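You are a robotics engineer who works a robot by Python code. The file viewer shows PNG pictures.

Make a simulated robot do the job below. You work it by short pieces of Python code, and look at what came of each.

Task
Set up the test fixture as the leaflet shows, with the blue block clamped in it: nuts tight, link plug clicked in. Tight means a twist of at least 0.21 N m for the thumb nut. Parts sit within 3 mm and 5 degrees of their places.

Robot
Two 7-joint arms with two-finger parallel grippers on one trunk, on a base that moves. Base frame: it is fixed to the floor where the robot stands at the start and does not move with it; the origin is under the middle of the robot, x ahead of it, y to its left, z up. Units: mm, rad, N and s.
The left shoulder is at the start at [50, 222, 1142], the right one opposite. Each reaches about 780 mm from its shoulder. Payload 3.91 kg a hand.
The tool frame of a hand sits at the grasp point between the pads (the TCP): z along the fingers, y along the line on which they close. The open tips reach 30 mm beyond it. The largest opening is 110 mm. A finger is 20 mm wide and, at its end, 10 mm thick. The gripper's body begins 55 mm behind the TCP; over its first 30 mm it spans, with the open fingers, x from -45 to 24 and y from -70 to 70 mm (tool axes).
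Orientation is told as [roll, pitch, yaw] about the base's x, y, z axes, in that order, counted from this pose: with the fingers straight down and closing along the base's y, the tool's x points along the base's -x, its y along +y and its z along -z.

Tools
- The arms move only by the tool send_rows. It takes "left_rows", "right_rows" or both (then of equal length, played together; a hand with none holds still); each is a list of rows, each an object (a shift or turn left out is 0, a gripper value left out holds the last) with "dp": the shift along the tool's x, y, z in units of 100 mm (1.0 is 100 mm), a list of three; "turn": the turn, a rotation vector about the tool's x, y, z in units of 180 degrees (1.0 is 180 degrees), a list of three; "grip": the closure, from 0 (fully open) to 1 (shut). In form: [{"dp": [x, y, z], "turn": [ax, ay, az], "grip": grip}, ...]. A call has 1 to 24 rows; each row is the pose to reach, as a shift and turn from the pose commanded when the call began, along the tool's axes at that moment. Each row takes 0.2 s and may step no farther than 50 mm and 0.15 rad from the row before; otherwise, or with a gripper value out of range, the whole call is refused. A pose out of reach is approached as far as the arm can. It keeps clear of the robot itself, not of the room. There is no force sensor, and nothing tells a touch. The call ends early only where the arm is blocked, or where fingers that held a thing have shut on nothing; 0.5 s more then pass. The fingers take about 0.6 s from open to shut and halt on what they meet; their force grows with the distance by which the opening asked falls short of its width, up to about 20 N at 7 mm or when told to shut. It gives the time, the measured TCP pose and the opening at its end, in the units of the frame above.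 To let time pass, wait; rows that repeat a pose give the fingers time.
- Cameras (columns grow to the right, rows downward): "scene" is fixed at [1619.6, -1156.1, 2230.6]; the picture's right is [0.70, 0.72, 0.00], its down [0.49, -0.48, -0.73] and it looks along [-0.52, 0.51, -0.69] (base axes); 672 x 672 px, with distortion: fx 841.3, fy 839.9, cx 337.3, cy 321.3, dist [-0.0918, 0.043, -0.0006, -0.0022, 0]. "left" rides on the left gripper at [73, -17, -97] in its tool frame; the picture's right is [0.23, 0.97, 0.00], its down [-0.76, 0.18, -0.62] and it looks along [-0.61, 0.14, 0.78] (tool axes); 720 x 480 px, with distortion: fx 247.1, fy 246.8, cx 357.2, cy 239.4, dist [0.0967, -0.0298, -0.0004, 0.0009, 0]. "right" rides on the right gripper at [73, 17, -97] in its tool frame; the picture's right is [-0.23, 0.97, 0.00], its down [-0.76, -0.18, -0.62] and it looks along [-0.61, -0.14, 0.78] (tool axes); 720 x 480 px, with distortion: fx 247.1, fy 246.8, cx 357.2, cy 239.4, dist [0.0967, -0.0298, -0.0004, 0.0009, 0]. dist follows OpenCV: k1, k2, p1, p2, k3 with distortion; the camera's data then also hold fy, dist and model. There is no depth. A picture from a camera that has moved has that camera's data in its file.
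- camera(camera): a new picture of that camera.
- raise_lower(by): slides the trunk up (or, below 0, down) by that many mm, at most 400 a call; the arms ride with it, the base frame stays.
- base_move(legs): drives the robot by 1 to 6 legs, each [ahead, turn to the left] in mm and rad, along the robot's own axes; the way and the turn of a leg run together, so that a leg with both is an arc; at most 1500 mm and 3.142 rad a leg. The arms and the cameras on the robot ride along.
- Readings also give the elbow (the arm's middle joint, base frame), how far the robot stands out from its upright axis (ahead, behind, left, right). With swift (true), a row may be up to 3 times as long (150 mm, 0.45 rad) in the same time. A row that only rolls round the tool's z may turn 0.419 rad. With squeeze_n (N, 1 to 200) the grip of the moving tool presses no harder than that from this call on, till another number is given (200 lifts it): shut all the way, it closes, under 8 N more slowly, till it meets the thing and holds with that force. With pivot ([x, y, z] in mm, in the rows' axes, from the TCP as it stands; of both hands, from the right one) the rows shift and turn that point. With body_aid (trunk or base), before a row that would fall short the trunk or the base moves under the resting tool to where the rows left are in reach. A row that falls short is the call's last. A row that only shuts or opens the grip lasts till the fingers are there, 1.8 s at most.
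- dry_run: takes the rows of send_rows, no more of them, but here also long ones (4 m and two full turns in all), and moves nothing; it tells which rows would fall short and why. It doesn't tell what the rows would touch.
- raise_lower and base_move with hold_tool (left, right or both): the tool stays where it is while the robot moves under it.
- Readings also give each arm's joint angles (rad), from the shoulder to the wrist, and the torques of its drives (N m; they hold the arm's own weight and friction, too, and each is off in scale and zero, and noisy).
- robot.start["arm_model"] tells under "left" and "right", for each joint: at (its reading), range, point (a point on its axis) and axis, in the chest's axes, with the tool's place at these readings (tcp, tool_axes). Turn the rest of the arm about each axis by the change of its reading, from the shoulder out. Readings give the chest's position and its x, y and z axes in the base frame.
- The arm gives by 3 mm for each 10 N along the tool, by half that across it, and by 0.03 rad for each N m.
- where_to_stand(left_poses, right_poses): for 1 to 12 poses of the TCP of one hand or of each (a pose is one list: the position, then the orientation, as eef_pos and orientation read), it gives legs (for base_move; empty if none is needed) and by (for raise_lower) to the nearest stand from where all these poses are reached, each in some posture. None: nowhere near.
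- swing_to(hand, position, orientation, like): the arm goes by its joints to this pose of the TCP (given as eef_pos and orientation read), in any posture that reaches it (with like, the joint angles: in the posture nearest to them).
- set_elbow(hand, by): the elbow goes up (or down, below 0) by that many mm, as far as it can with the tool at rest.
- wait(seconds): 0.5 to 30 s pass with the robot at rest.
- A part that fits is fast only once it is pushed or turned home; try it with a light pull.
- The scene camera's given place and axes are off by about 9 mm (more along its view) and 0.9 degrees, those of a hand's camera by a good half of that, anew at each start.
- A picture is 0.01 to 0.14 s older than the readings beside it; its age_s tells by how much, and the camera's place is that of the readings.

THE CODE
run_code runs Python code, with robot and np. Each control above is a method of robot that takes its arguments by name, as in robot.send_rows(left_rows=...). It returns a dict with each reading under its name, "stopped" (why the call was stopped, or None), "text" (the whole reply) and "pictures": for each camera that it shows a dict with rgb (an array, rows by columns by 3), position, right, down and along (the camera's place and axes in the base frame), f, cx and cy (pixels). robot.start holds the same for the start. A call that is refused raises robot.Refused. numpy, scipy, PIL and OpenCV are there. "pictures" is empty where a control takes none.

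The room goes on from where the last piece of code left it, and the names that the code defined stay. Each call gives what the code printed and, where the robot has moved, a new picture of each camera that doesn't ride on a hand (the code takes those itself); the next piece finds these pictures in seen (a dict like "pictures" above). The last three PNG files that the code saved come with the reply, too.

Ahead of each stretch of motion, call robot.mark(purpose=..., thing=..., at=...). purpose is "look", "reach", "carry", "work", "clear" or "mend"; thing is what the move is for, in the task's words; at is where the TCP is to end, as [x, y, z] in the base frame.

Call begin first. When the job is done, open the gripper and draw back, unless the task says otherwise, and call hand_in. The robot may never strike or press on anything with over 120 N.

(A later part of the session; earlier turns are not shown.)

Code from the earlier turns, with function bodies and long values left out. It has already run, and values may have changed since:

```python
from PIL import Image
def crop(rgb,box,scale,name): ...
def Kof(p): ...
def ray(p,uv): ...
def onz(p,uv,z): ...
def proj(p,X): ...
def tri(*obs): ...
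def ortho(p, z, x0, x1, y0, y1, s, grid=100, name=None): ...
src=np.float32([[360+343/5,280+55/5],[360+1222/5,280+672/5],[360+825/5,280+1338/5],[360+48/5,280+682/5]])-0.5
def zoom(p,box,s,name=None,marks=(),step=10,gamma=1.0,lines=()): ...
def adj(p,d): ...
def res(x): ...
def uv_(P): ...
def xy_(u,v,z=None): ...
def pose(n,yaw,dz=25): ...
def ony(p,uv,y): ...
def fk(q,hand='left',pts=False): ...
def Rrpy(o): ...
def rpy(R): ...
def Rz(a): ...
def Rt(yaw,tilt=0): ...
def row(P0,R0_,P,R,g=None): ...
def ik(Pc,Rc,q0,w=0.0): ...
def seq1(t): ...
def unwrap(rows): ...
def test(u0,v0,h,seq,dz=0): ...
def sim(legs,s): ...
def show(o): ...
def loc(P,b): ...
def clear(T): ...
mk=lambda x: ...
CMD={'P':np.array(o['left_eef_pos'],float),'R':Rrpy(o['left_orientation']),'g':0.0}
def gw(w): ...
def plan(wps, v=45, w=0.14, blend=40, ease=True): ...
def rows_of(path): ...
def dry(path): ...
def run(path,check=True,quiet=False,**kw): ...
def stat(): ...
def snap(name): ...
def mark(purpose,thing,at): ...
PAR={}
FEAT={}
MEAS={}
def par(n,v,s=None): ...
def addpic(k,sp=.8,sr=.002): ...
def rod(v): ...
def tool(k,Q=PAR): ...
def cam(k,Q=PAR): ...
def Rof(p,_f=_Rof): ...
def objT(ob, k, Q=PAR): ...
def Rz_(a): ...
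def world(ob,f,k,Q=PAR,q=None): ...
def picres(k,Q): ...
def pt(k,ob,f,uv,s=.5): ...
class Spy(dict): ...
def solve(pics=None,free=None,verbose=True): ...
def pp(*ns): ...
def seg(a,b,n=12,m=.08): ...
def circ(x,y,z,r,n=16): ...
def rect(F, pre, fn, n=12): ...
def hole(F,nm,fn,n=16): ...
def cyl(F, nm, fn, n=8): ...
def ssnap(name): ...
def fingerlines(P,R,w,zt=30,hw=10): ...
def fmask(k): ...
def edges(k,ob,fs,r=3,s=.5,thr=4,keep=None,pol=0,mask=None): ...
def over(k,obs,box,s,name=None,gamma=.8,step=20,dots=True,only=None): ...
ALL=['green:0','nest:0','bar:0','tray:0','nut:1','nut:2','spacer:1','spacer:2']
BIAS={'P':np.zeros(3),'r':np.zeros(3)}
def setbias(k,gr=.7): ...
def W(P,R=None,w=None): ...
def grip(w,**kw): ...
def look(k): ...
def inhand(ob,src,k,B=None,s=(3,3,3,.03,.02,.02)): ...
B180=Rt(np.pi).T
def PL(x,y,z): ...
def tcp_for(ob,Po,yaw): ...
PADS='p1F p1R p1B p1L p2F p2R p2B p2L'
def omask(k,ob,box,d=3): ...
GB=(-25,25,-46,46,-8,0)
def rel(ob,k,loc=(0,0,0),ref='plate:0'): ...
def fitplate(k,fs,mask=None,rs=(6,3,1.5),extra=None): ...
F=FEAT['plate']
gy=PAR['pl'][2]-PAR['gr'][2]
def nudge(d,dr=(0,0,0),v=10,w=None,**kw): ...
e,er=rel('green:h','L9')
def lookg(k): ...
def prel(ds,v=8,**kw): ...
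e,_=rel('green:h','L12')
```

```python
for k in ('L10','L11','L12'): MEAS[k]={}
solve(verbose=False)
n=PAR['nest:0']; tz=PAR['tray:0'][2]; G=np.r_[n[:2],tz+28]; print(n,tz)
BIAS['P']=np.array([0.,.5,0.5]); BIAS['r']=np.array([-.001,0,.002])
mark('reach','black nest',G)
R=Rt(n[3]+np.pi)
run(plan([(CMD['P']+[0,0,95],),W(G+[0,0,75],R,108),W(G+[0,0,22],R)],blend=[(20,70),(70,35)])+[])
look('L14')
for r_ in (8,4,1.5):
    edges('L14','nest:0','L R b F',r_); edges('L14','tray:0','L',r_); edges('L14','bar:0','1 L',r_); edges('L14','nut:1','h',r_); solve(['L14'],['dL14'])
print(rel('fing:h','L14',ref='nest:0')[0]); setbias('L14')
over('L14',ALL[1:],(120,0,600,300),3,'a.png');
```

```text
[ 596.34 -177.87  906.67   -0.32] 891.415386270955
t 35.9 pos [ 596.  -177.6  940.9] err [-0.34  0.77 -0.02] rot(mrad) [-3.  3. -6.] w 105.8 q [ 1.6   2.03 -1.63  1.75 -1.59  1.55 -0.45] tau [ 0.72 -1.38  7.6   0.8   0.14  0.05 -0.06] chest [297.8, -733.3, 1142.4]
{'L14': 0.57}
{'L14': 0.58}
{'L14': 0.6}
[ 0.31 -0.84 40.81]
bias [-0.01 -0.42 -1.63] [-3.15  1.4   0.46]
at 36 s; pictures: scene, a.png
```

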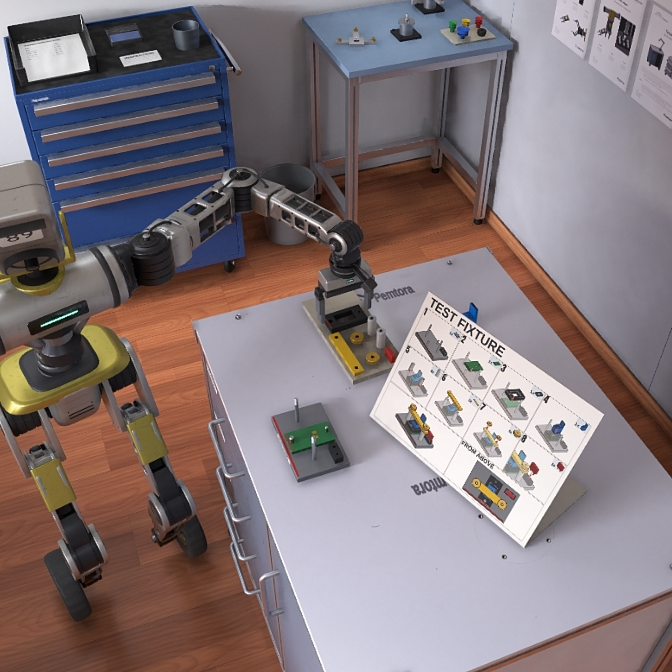

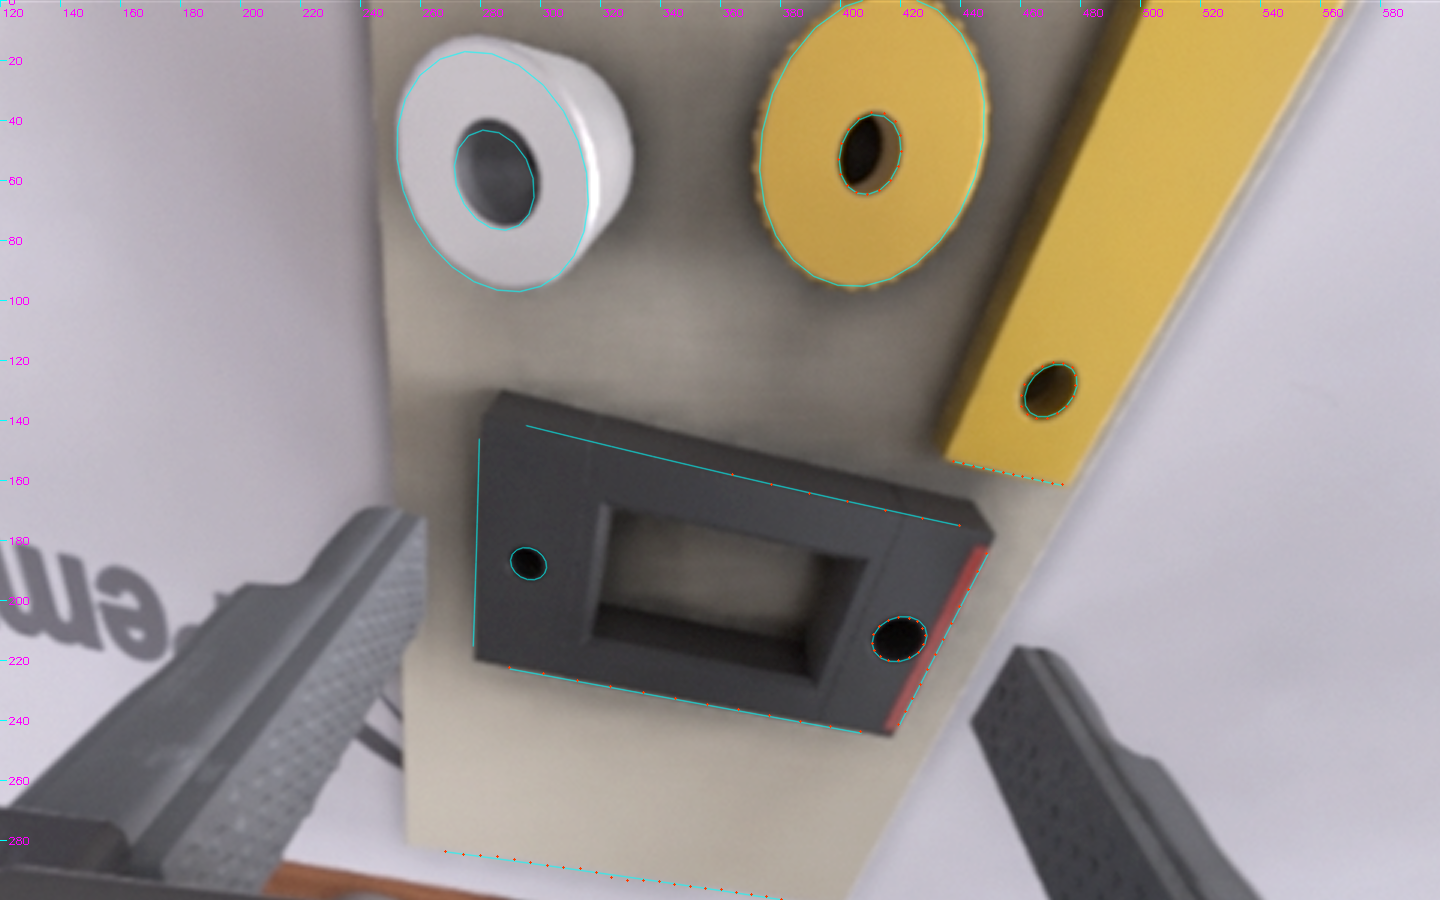

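```python
for r_ in (5,2):
    edges('L14','spacer:1','h',r_); edges('L14','spacer:1','o',r_,keep=lambda x,y:(y-57)*.3-(x-285)>0); edges('L14','nest:0','s',2); solve(verbose=False)
q=cam('L14'); Pn,Rn=objT('nest:0',None)
for uv in [(600,500),(869,560),(818,688),(581,642)]: print(Rn.T@(onz(q,(120+uv[0]/3,uv[1]/3),Pn[2])-Pn))
q=cam('L4')
for uv in [(1167,162),(1028,495),(618,384)]: print(Rn.T@(onz(q,(210+uv[0]/4.5,uv[1]/4.5),Pn[2])-Pn))
pp('spacer:1','spc','nest:0','ne')
setbias('L14',0); BIAS['P'][2]*=.5; n=PAR['nest:0']; G=np.r_[n[:2],n[2]+12.5]
pa=plan([W(G)],v=12); pa.append((pa[-1][0],pa[-1][1],1.0)); run(pa)
look('L15')
for r_ in (6,3,1.5):
    edges('L15','tray:0','L',r_); edges('L15','bar:0','1 L',r_); edges('L15','nut:1','h',r_); edges('L15','spacer:1','h',r_); solve(['L15'],['dL15'])
inhand('nest:h','nest:0','L15',B180,s=(3,3,3,.03,.01,.01))
for r_ in (4,2):
    edges('L15','nest:h','R L b s',r_,thr=2.5); solve(['L15'],['nest:h'])
pp('nest:h')
over('L15',['nest:h']+ALL[2:],(120,0,600,300),3,'a.png');
```

```text
[15.36 25.14  0.  ]
[ 15.16 -25.41   0.  ]
[-15.28 -25.58   0.  ]
[-15.07  24.98   0.  ]
[ 15.35 -25.51   0.  ]
[-15.1  -25.42   0.  ]
[-15.53  25.22   0.  ]
spacer:1 [ 665.498  -160.6403  938.0247   -0.    ] +- [0.435 0.478 1.045 0.   ]
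spc [9.72 4.2 ] +- [0.101 0.051]
nest:0 [ 596.3744 -177.5988  906.813    -0.3202] +- [0.425 0.389 0.57  0.002]
ne [ 49.95  92.18 -37.52   5.38   3.1 ] +- [0.142 0.24  0.112 0.035 0.083]
bias [ 0.   -0.23 -1.54] [-3.15  1.4   0.46]
t 37.6 pos [ 596.9 -178.   918.8] err [ 0.53 -0.63 -1.28] rot(mrad) [-0.  3.  4.] w 92.0 q [ 1.58  2.03 -1.68  1.75 -1.59  1.47 -0.44] tau [ 1.19 -0.87  7.22  0.44  0.33  0.11 -0.11] chest [297.7, -733.3, 1142.4]
{'L15': 0.54}
{'L15': 0.58}
{'L15': 0.58}
{'L15': 0.42}
{'L15': 0.43}
nest:h [  0.2882  -0.0587 -12.5013  -0.0032  -0.0019  -0.0049] +- [0.18  0.107 0.276 0.005 0.008 0.005]
at 38 s; pictures: scene, a.png
```

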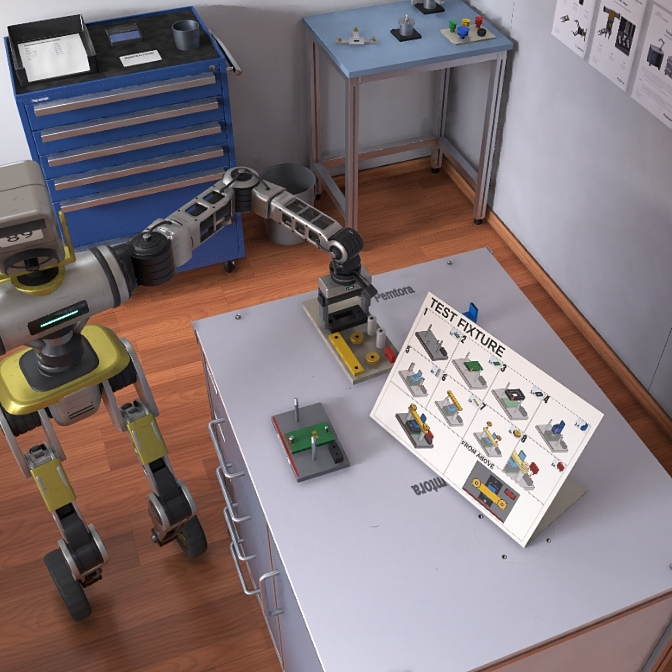

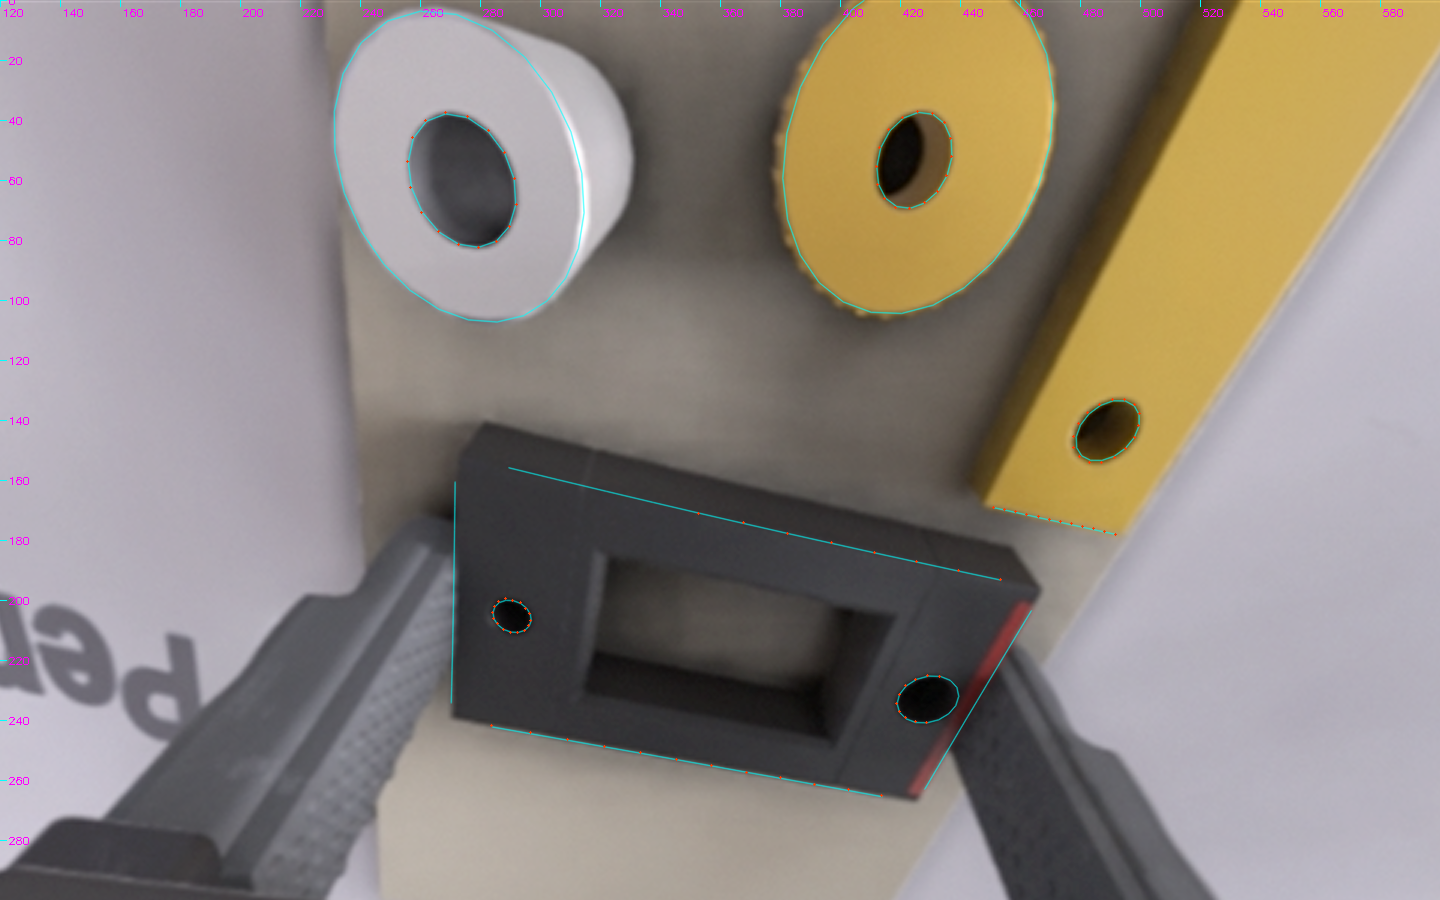

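```python
py=PAR['plate:0'][3]; gy=PAR['pl'][2]-PAR['ne'][2]
BIAS['P']=np.array([-1.,.7,0]); BIAS['r']=np.array([-.003,0,.003])
P,R=tcp_for('nest:h',PL(0,gy,22.6+16+4),py)
mark('carry','black nest',P-[0,0,18.5])
run(plan([(CMD['P']+[0,0,85],),W(P+[0,0,68],R),W(P,R)],blend=[(40,80),(35,25)],v=40))
NB=(-25,25,-46,46,-16,0); PF='rB rR sL sF sB c2 h1 h2 L |t1a |t1b |t2a |t2b'
def lookn(k):
    look(k); fitplate(k,PF,lambda:omask(k,'nest:h',NB),rs=(8,4,2,1.5)); print(rel('nest:h',k,(0,0,-16)),gy)
lookn('L16')
over('L16',['nest:h','plate:0'],(240,0,560,300),4.5,'a.png');
```

```text
t 40.8 pos [ 797.  -469.4  946.7] err [ 0.31  0.01 -0.76] rot(mrad) [ 3. -1.  0.] w 92.0 q [ 1.48  1.11 -1.47  1.69 -1.61  1.6   0.34] tau [11.72  0.75  7.21  0.58  0.2   0.07 -0.14] chest [297.8, -733.3, 1142.8]
{'L16': 0.83}
(array([ 1.33,  0.23, 26.  ]), array([ 5.3 , -1.85,  0.97])) -0.6672232124257746
at 41 s; pictures: scene, a.png
```

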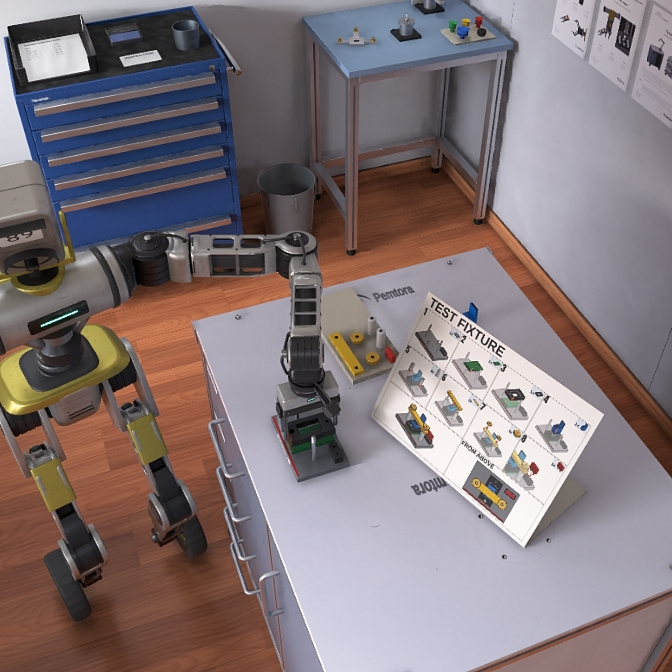

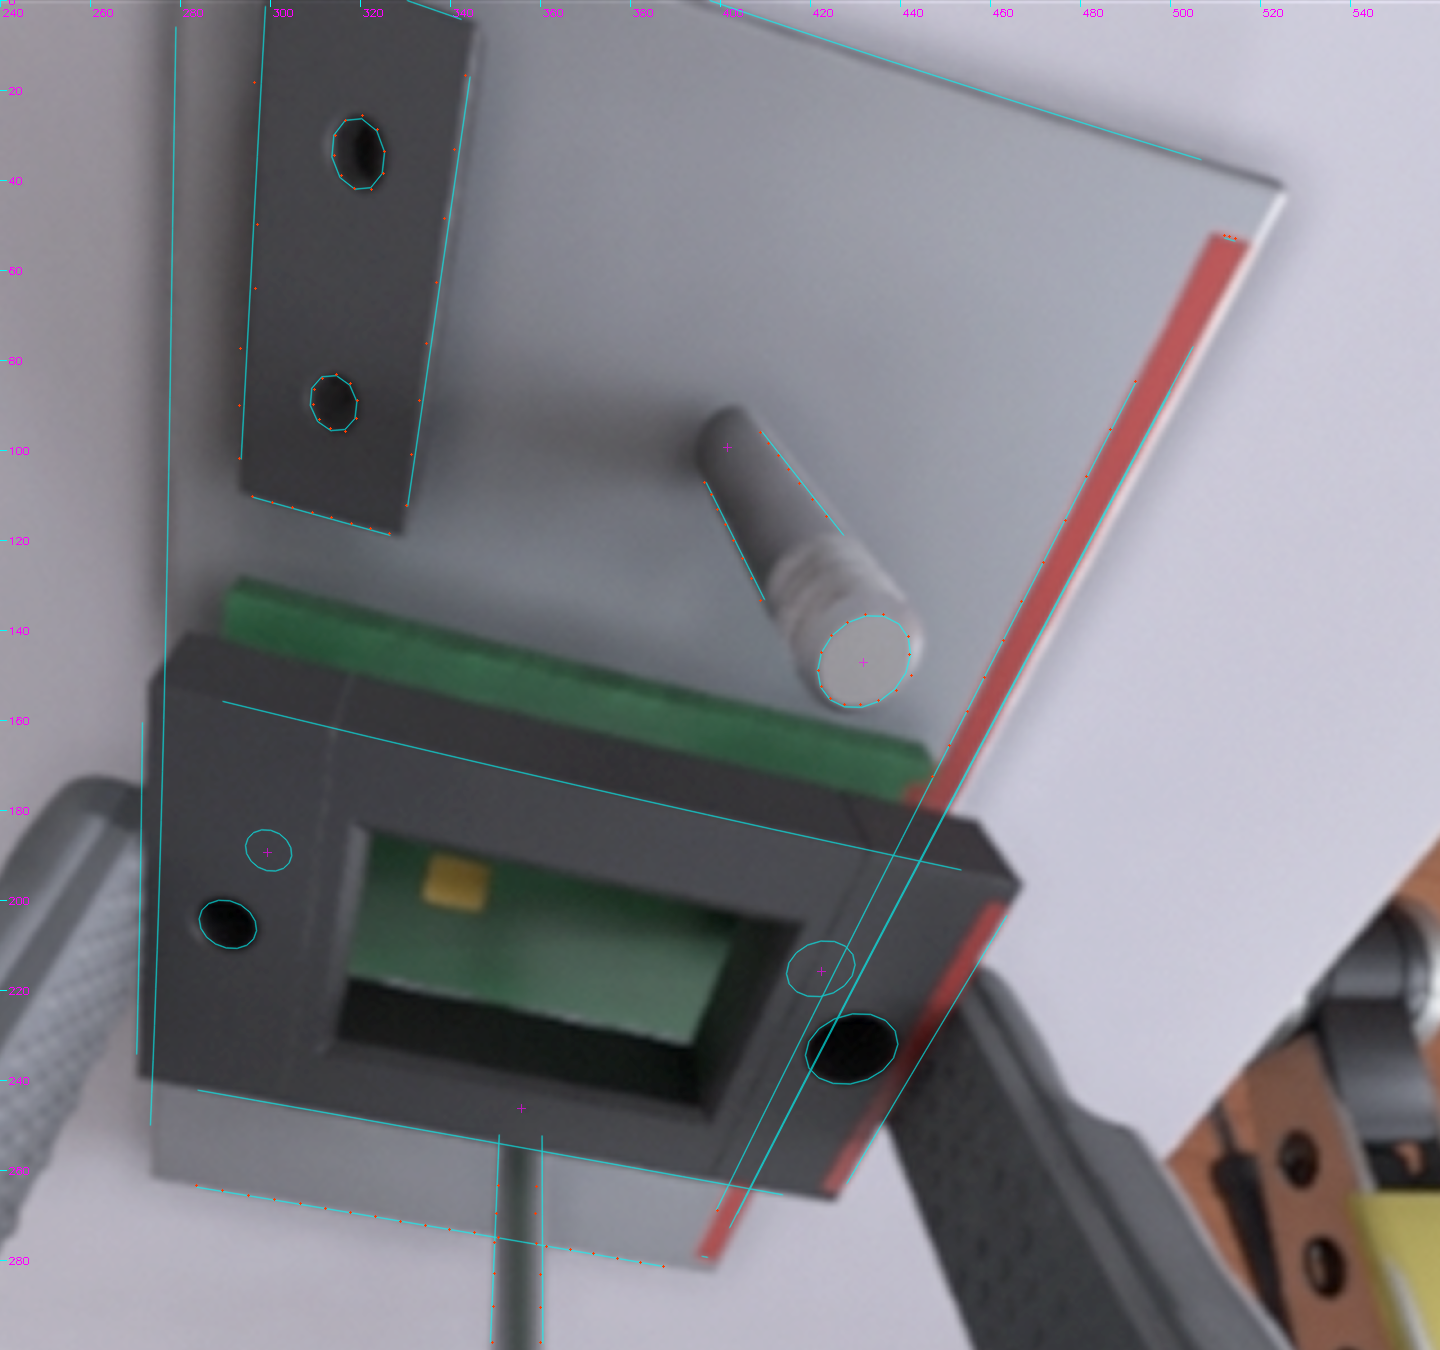

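```python
def steps(ds,**kw):
    Rp=objT('plate:0',None)[1]; return run([(CMD['P']+Rp@np.array(d,float),CMD['R'],CMD['g']) for d in ds],**kw)
steps([[-1.2,-.85,z] for z in (-1,-2.2,-4,-6,-8)])
lookn('L17')
over('L17',['nest:h','plate:0'],(240,0,560,300),4.5,'a.png');
```

```text
t 42.1 pos [ 794.8 -470.1  942.5] err [-0.45 -0.38  3.04] rot(mrad) [-2. -5.  3.] w 92.0 q [ 1.47  1.11 -1.47  1.7  -1.62  1.59  0.35] tau [ 8.62  0.39  5.86  0.36  0.29  0.4  -0.23] chest [297.7, -733.5, 1142.9]
{'L17': 0.86}
(array([-0.62, -1.44, 21.61]), array([ 1.8 , -5.88,  2.15])) -0.6672232124257746
at 42 s; pictures: scene, a.png
```

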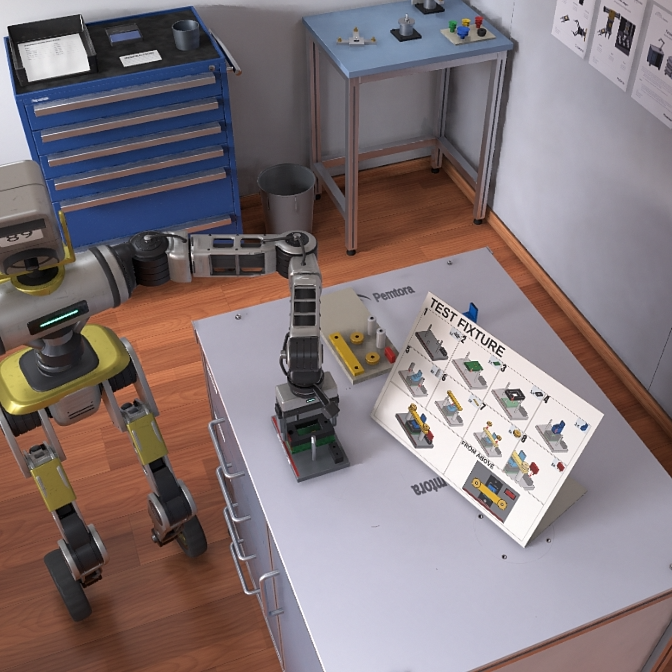

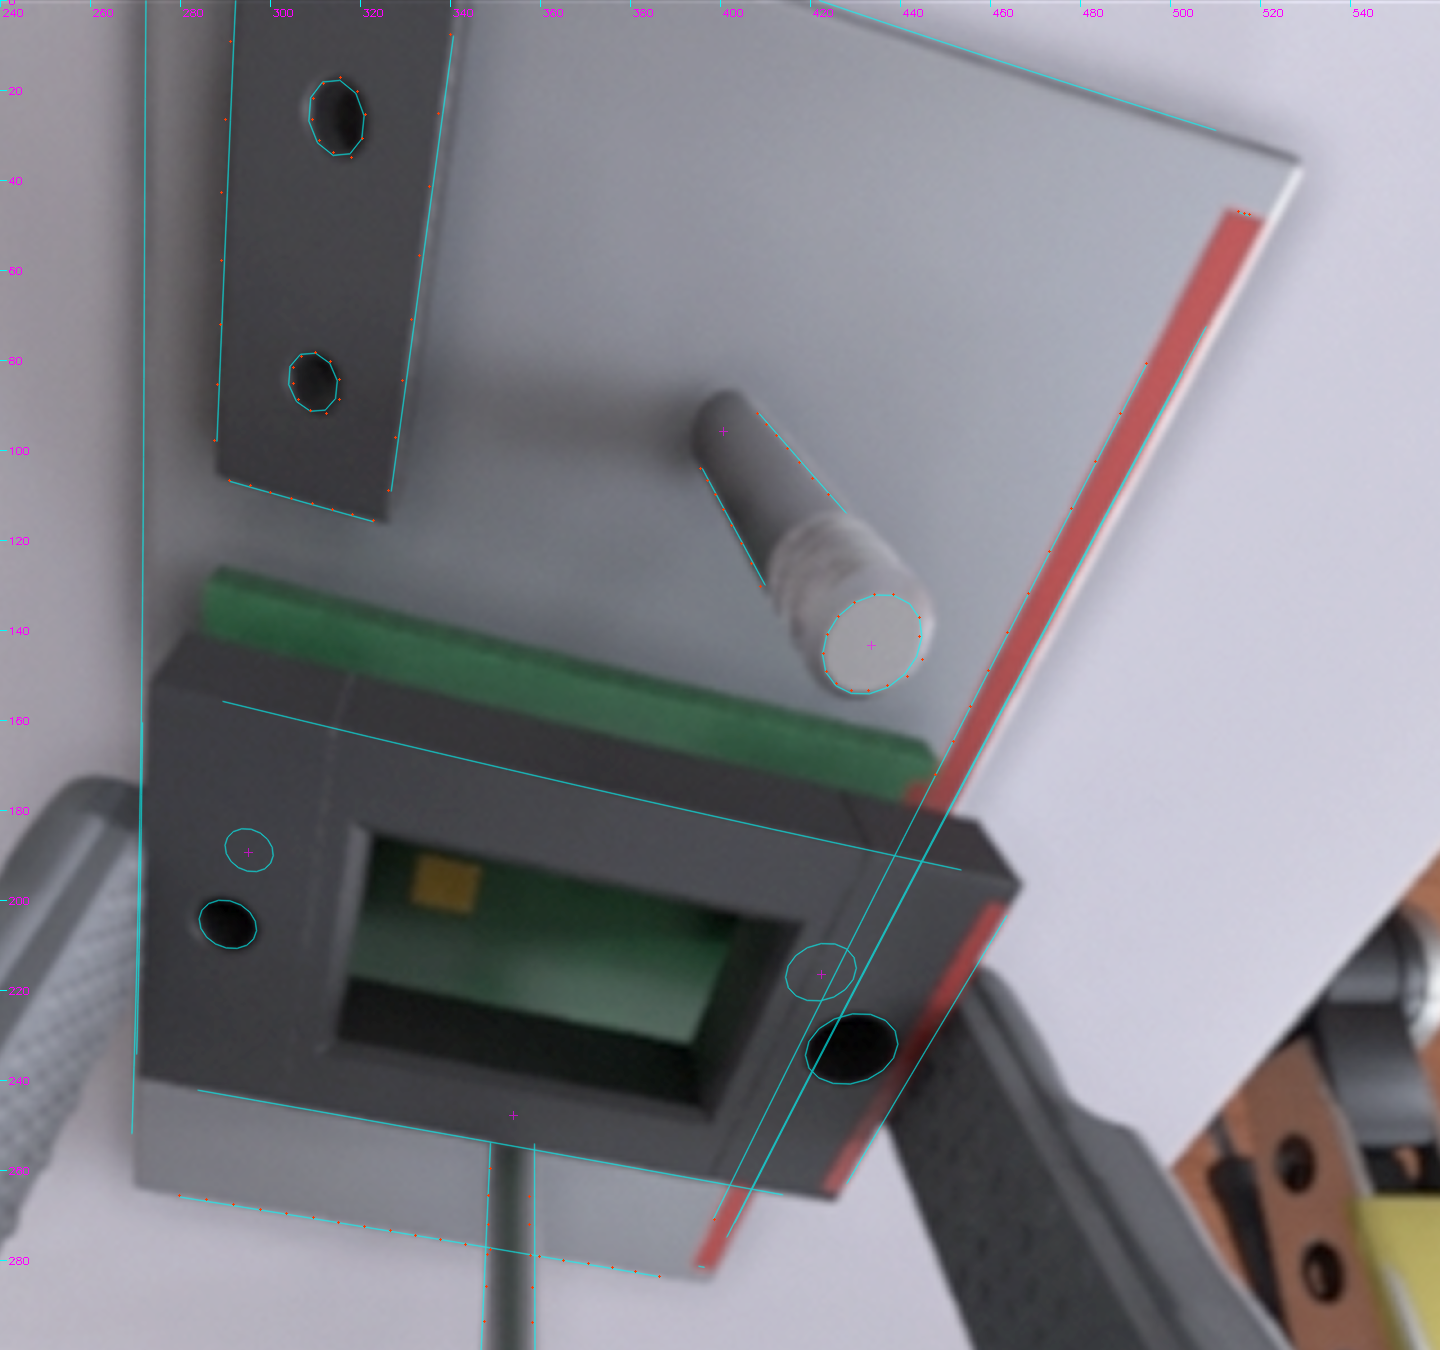

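```python
steps([[.3,.3,3],[.9,.9,3],[.9,.9,2],[.9,.9,0],[.9,.9,-2]])
lookn('L18')
```

```text
t 43.5 pos [ 794.8 -470.3  937.1] err [-1.63 -1.06 -0.36] rot(mrad) [ 5. -2.  2.] w 92.0 q [ 1.46  1.11 -1.48  1.7  -1.63  1.58  0.35] tau [11.01  0.24  7.09  0.66  0.12  0.17 -0.11] chest [297.8, -733.3, 1142.8]
{'L18': 0.83}
(array([-0.3 , -0.51, 16.31]), array([ 4.92, -1.04,  0.66])) -0.6672232124257746
at 44 s; pictures: scene
```

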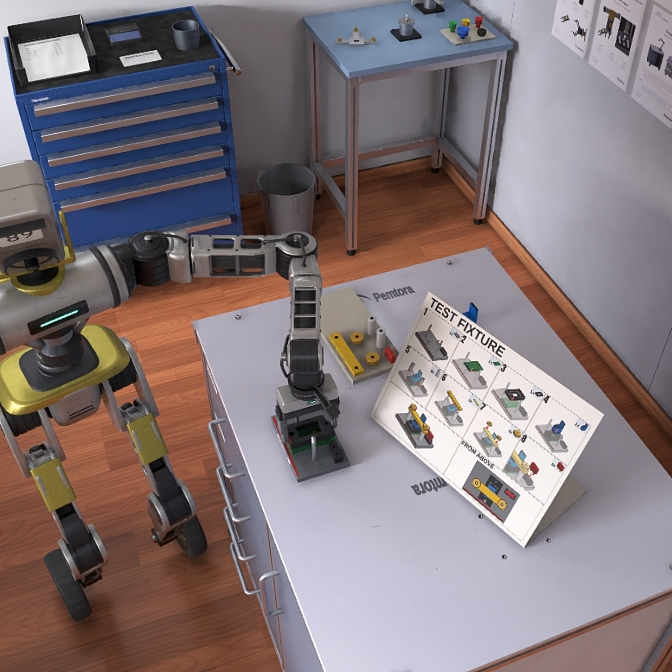

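```python
steps([[.2,0,-4],[.3,0,-7.5],[.3,0,-9.5]])
lookn('L19'); e,_=rel('nest:h','L19',(0,0,-16))
assert e[2]<9
mark('clear','black nest',CMD['P']+[0,0,85])
grip(106)
look('L20')
par('nest:1',np.r_[PL(0,gy,24),PAR['plate:0'][3]])
fitplate('L20',PF,lambda:omask('L20','nest:1',(-25,25,-46,46,-24,0)))
for r_ in (3,1.5): edges('L20','nest:1','L R b F',r_); solve(['L20'],['nest:1'])
print(rel('nest:1','L20'))
over('L20',['nest:1'],(240,0,560,300),4,'a.png');
a=zoom(cam('L0'),(300,250,350,300),14); b=zoom(cam('S0'),(450,290,500,340),14)
Image.fromarray(np.hstack([a,b])).save('b.png')
```

```text
t 44.4 pos [ 796.4 -468.2  929.2] err [-0.31  1.16  1.24] rot(mrad) [-3. -4.  3.] w 92.0 q [ 1.44  1.11 -1.48  1.69 -1.63  1.56  0.34] tau [ 9.5  -0.04  5.68  0.73  0.24  0.32 -0.19] chest [297.4, -733.4, 1142.9]
{'L19': 0.64}
(array([-0.34, -0.48,  8.57]), array([ 0.77, -4.94,  1.61])) -0.6672232124257746
t 44.9 pos [ 795.8 -469.   926.6] err [-0.91  0.36 -1.36] rot(mrad) [4. 5. 3.] w 106.0 q [ 1.44  1.11 -1.48  1.69 -1.63  1.56  0.34] tau [11.93  0.25  6.67  1.02  0.11  0.15 -0.05] chest [297.7, -733.3, 1142.7]
{'L20': 0.62}
{'L20': 0.57}
{'L20': 0.47}
(array([-0.38, -0.62, 24.13]), array([ 0.  ,  0.  , -2.92]))
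at 45 s; pictures: scene, a.png, b.png
```

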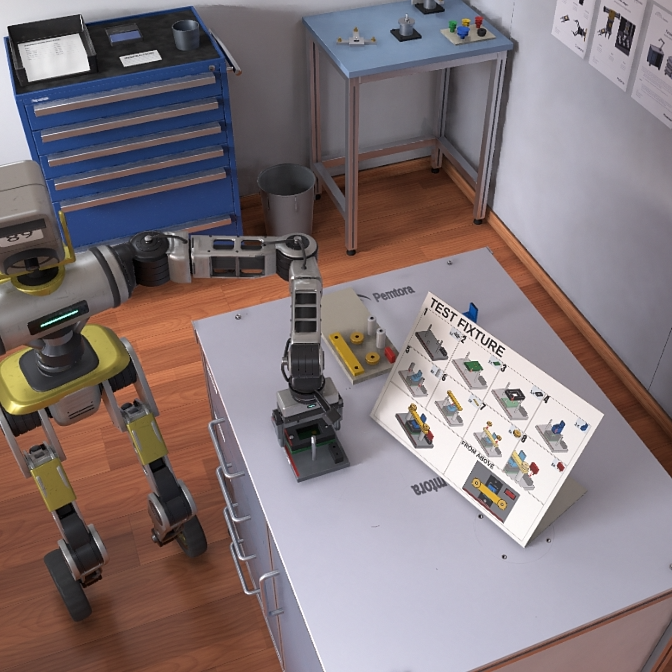

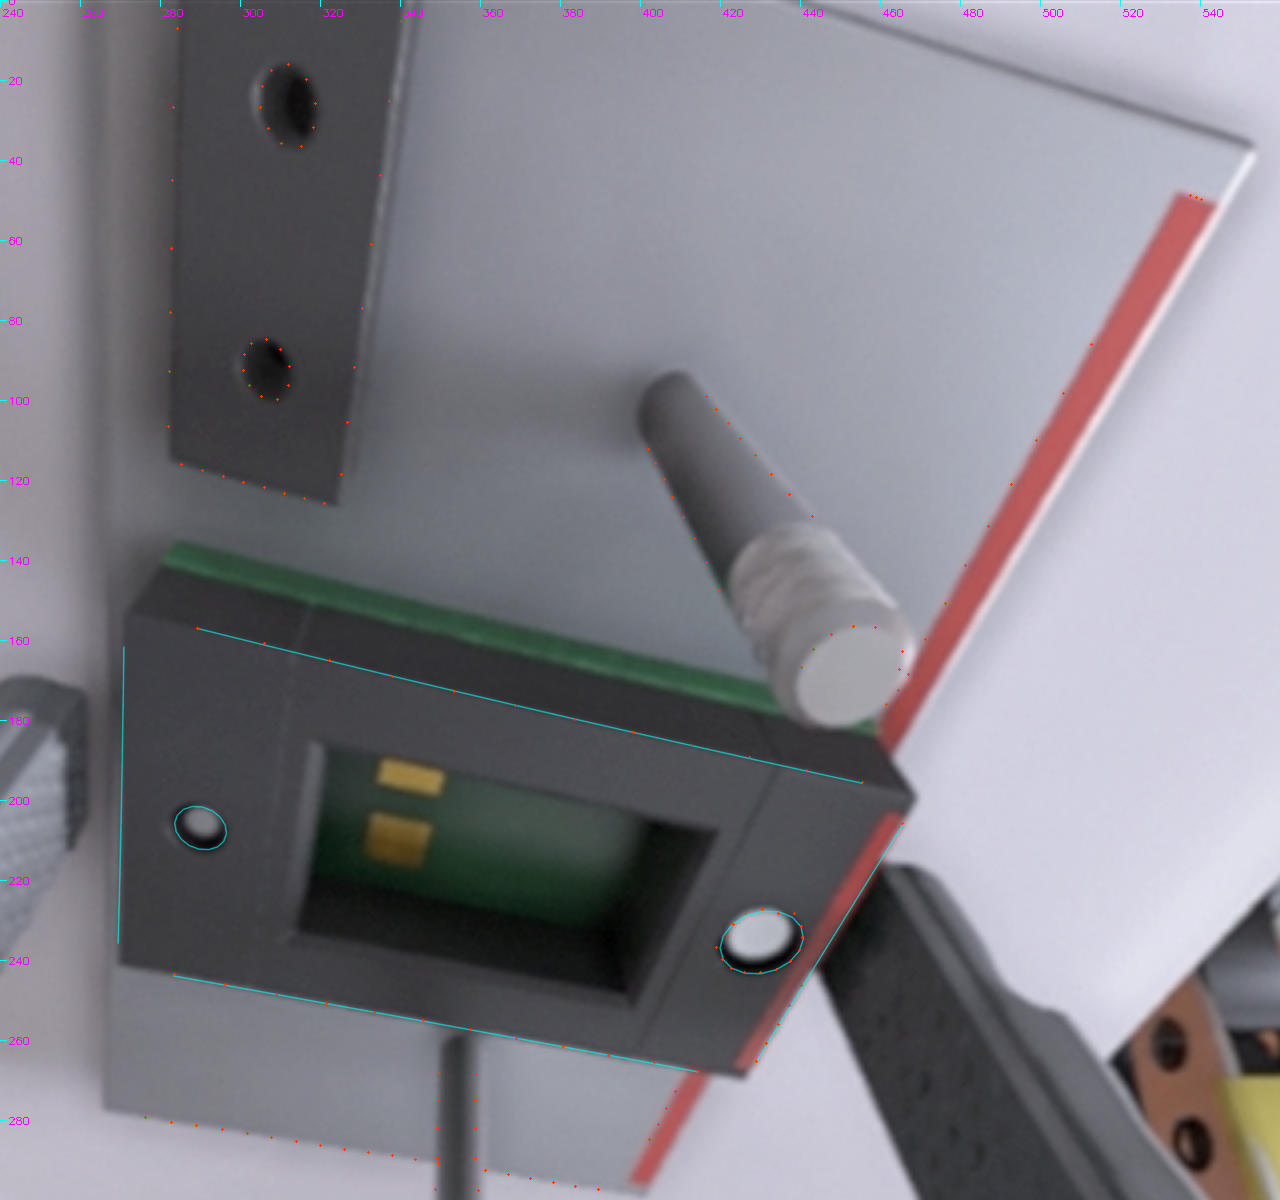

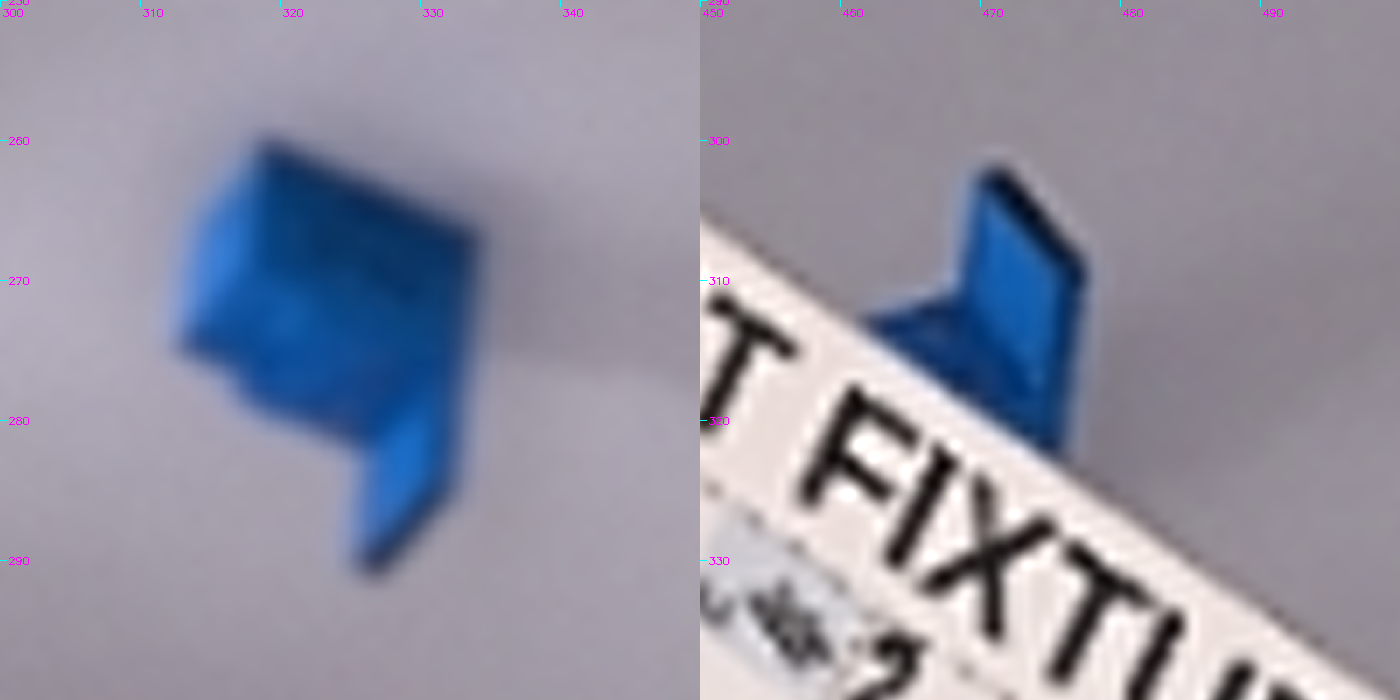

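```python
for k in ('L17','L18','L19'): MEAS[k]={}
ZT=PAR['plate:0'][2]-12
qa,qs=cam('L0'),cam('S0')
bFL=onz(qa,(318.8,260),ZT); bBL=onz(qa,(334.3,266.5),ZT); tL=tri((qa,(332,285)),(qs,(471,302))); tR=tri((qa,(326,291)),(qs,(476.8,309)))
print(bFL,bBL,tL,tR,np.degrees(np.arctan2(*(bBL-bFL)[[1,0]]))-90,np.linalg.norm(bBL-bFL))
by=np.arctan2(*(bBL-bFL)[[1,0]])-np.pi/2; bc=(bFL+bBL)/2+Rz(by)@[12,0,0]; print(bc,uv_(bc))
from scipy.spatial import cKDTree
A=onz(qs,src[3],ZT);B=onz(qs,src[2],ZT); At=onz(qs,src[0],1143); Ab=np.array([841,-140,ZT])
LEAF=np.array([A+(At-A)*s+(Ab-A)*t+(B-A)*u for s in np.linspace(0,1,40) for t in np.linspace(0,1,25) if s+t<=1.001 for u in np.linspace(0,1,43)]); LT=cKDTree(LEAF)
def boxpts(x0,x1,y0,y1,z0,z1,d=6):
    g=[np.linspace(a,b,max(2,int((b-a)/d)+1)) for a,b in ((x0,x1),(y0,y1),(z0,z1))]; X=np.stack(np.meshgrid(*g,indexing='ij'),-1); m=np.ones(X.shape[:3],bool); m[1:-1,1:-1,1:-1]=False; return X[m]
BODY=np.vstack([boxpts(-24,24,-70,70,-110,-55),boxpts(-45,-24,-20,20,-110,-55),boxpts(-42,42,-42,42,-230,-110,10),boxpts(50,100,-38,4,-128,-82)])
def handpts(w): return np.vstack([BODY]+[boxpts(-10,10,*sorted([s*w/2,s*(w/2+t)]),z0,z1,3) for s in (-1,1) for z0,z1,t in ((2,25,10),(-55,2,15))])
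def leafclear(path): return [int(LT.query(handpts(110*(1-g))@R.T+P)[0].min()) for P,R,g in path]
TILT=.72; RB=Rt(by-np.pi/2,TILT)
GBk=bc+Rz(by)@[0,2,31]-RB[:,2]*14
pa=plan([(CMD['P']+[0,0,85],),(xy_(250,300,1015),Rt(by-np.pi/2-.35,.45),60),(GBk+[0,0,25]-RB[:,2]*60,RB),(GBk,)],blend=[(20,70),80,10])
print(len(pa),leafclear(pa),dry(pa))
```

```text
[774.88  -1.79 880.36] [788.65  40.48 880.36] (array([790.26,  38.96, 940.76]), [array([-0.3, -0.3]), array([ 0.3, -0.2])]) (array([815.02,  28.88, 941.38]), [array([-0.1, -0.1]), array([ 0.1, -0.1])]) -18.048853742739695 44.458316183031165
[793.18  15.62 880.36] [246.   582.24 880.36]
21 [89, 110, 106, 98, 90, 87, 90, 95, 87, 90, 89, 86, 87, 72, 56, 41, 39, 36, 47, 56, 58] every row is in reach
at 45 s; pictures: scene
```

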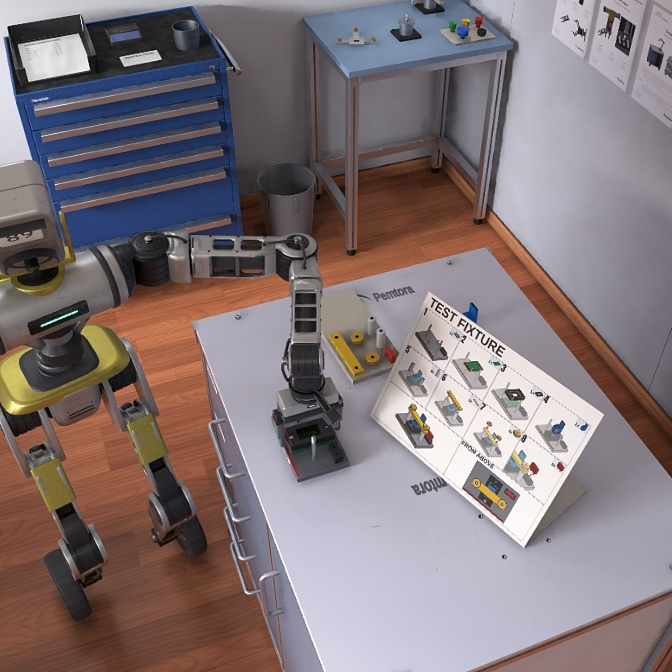

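```python
mark('reach','blue block',GBk)
pa=plan([(CMD['P']+[0,0,85],),(xy_(235,300,1015),Rt(by-np.pi/2-.3,.45),50),(GBk+[0,0,18]-RB[:,2]*45,RB)],blend=[(20,70),80])
print(leafclear(pa)); run(pa)
look('L21'); zoom(cam('L21'),(0,0,720,480),2,'a.png',step=50); zoom(cam('L21'),(300,120,440,280),8,'b.png',gamma=.7);
```

```text
[89, 111, 106, 98, 91, 91, 97, 94, 92, 97, 99, 100, 95, 77, 59, 47, 41, 39, 45]
t 49.2 pos [779.5 -22.7 972.1] err [-2.24 -3.24 -1.62] rot(mrad) [ 1. -0. -3.] w 49.9 q [ 1.45  1.5  -1.53  1.08 -2.19  1.14  1.16] tau [ 6.48  1.98  6.09  0.41 -0.43 -0.28 -0.04] chest [297.0, -732.9, 1141.2]
at 49 s; pictures: scene, a.png, b.png
```

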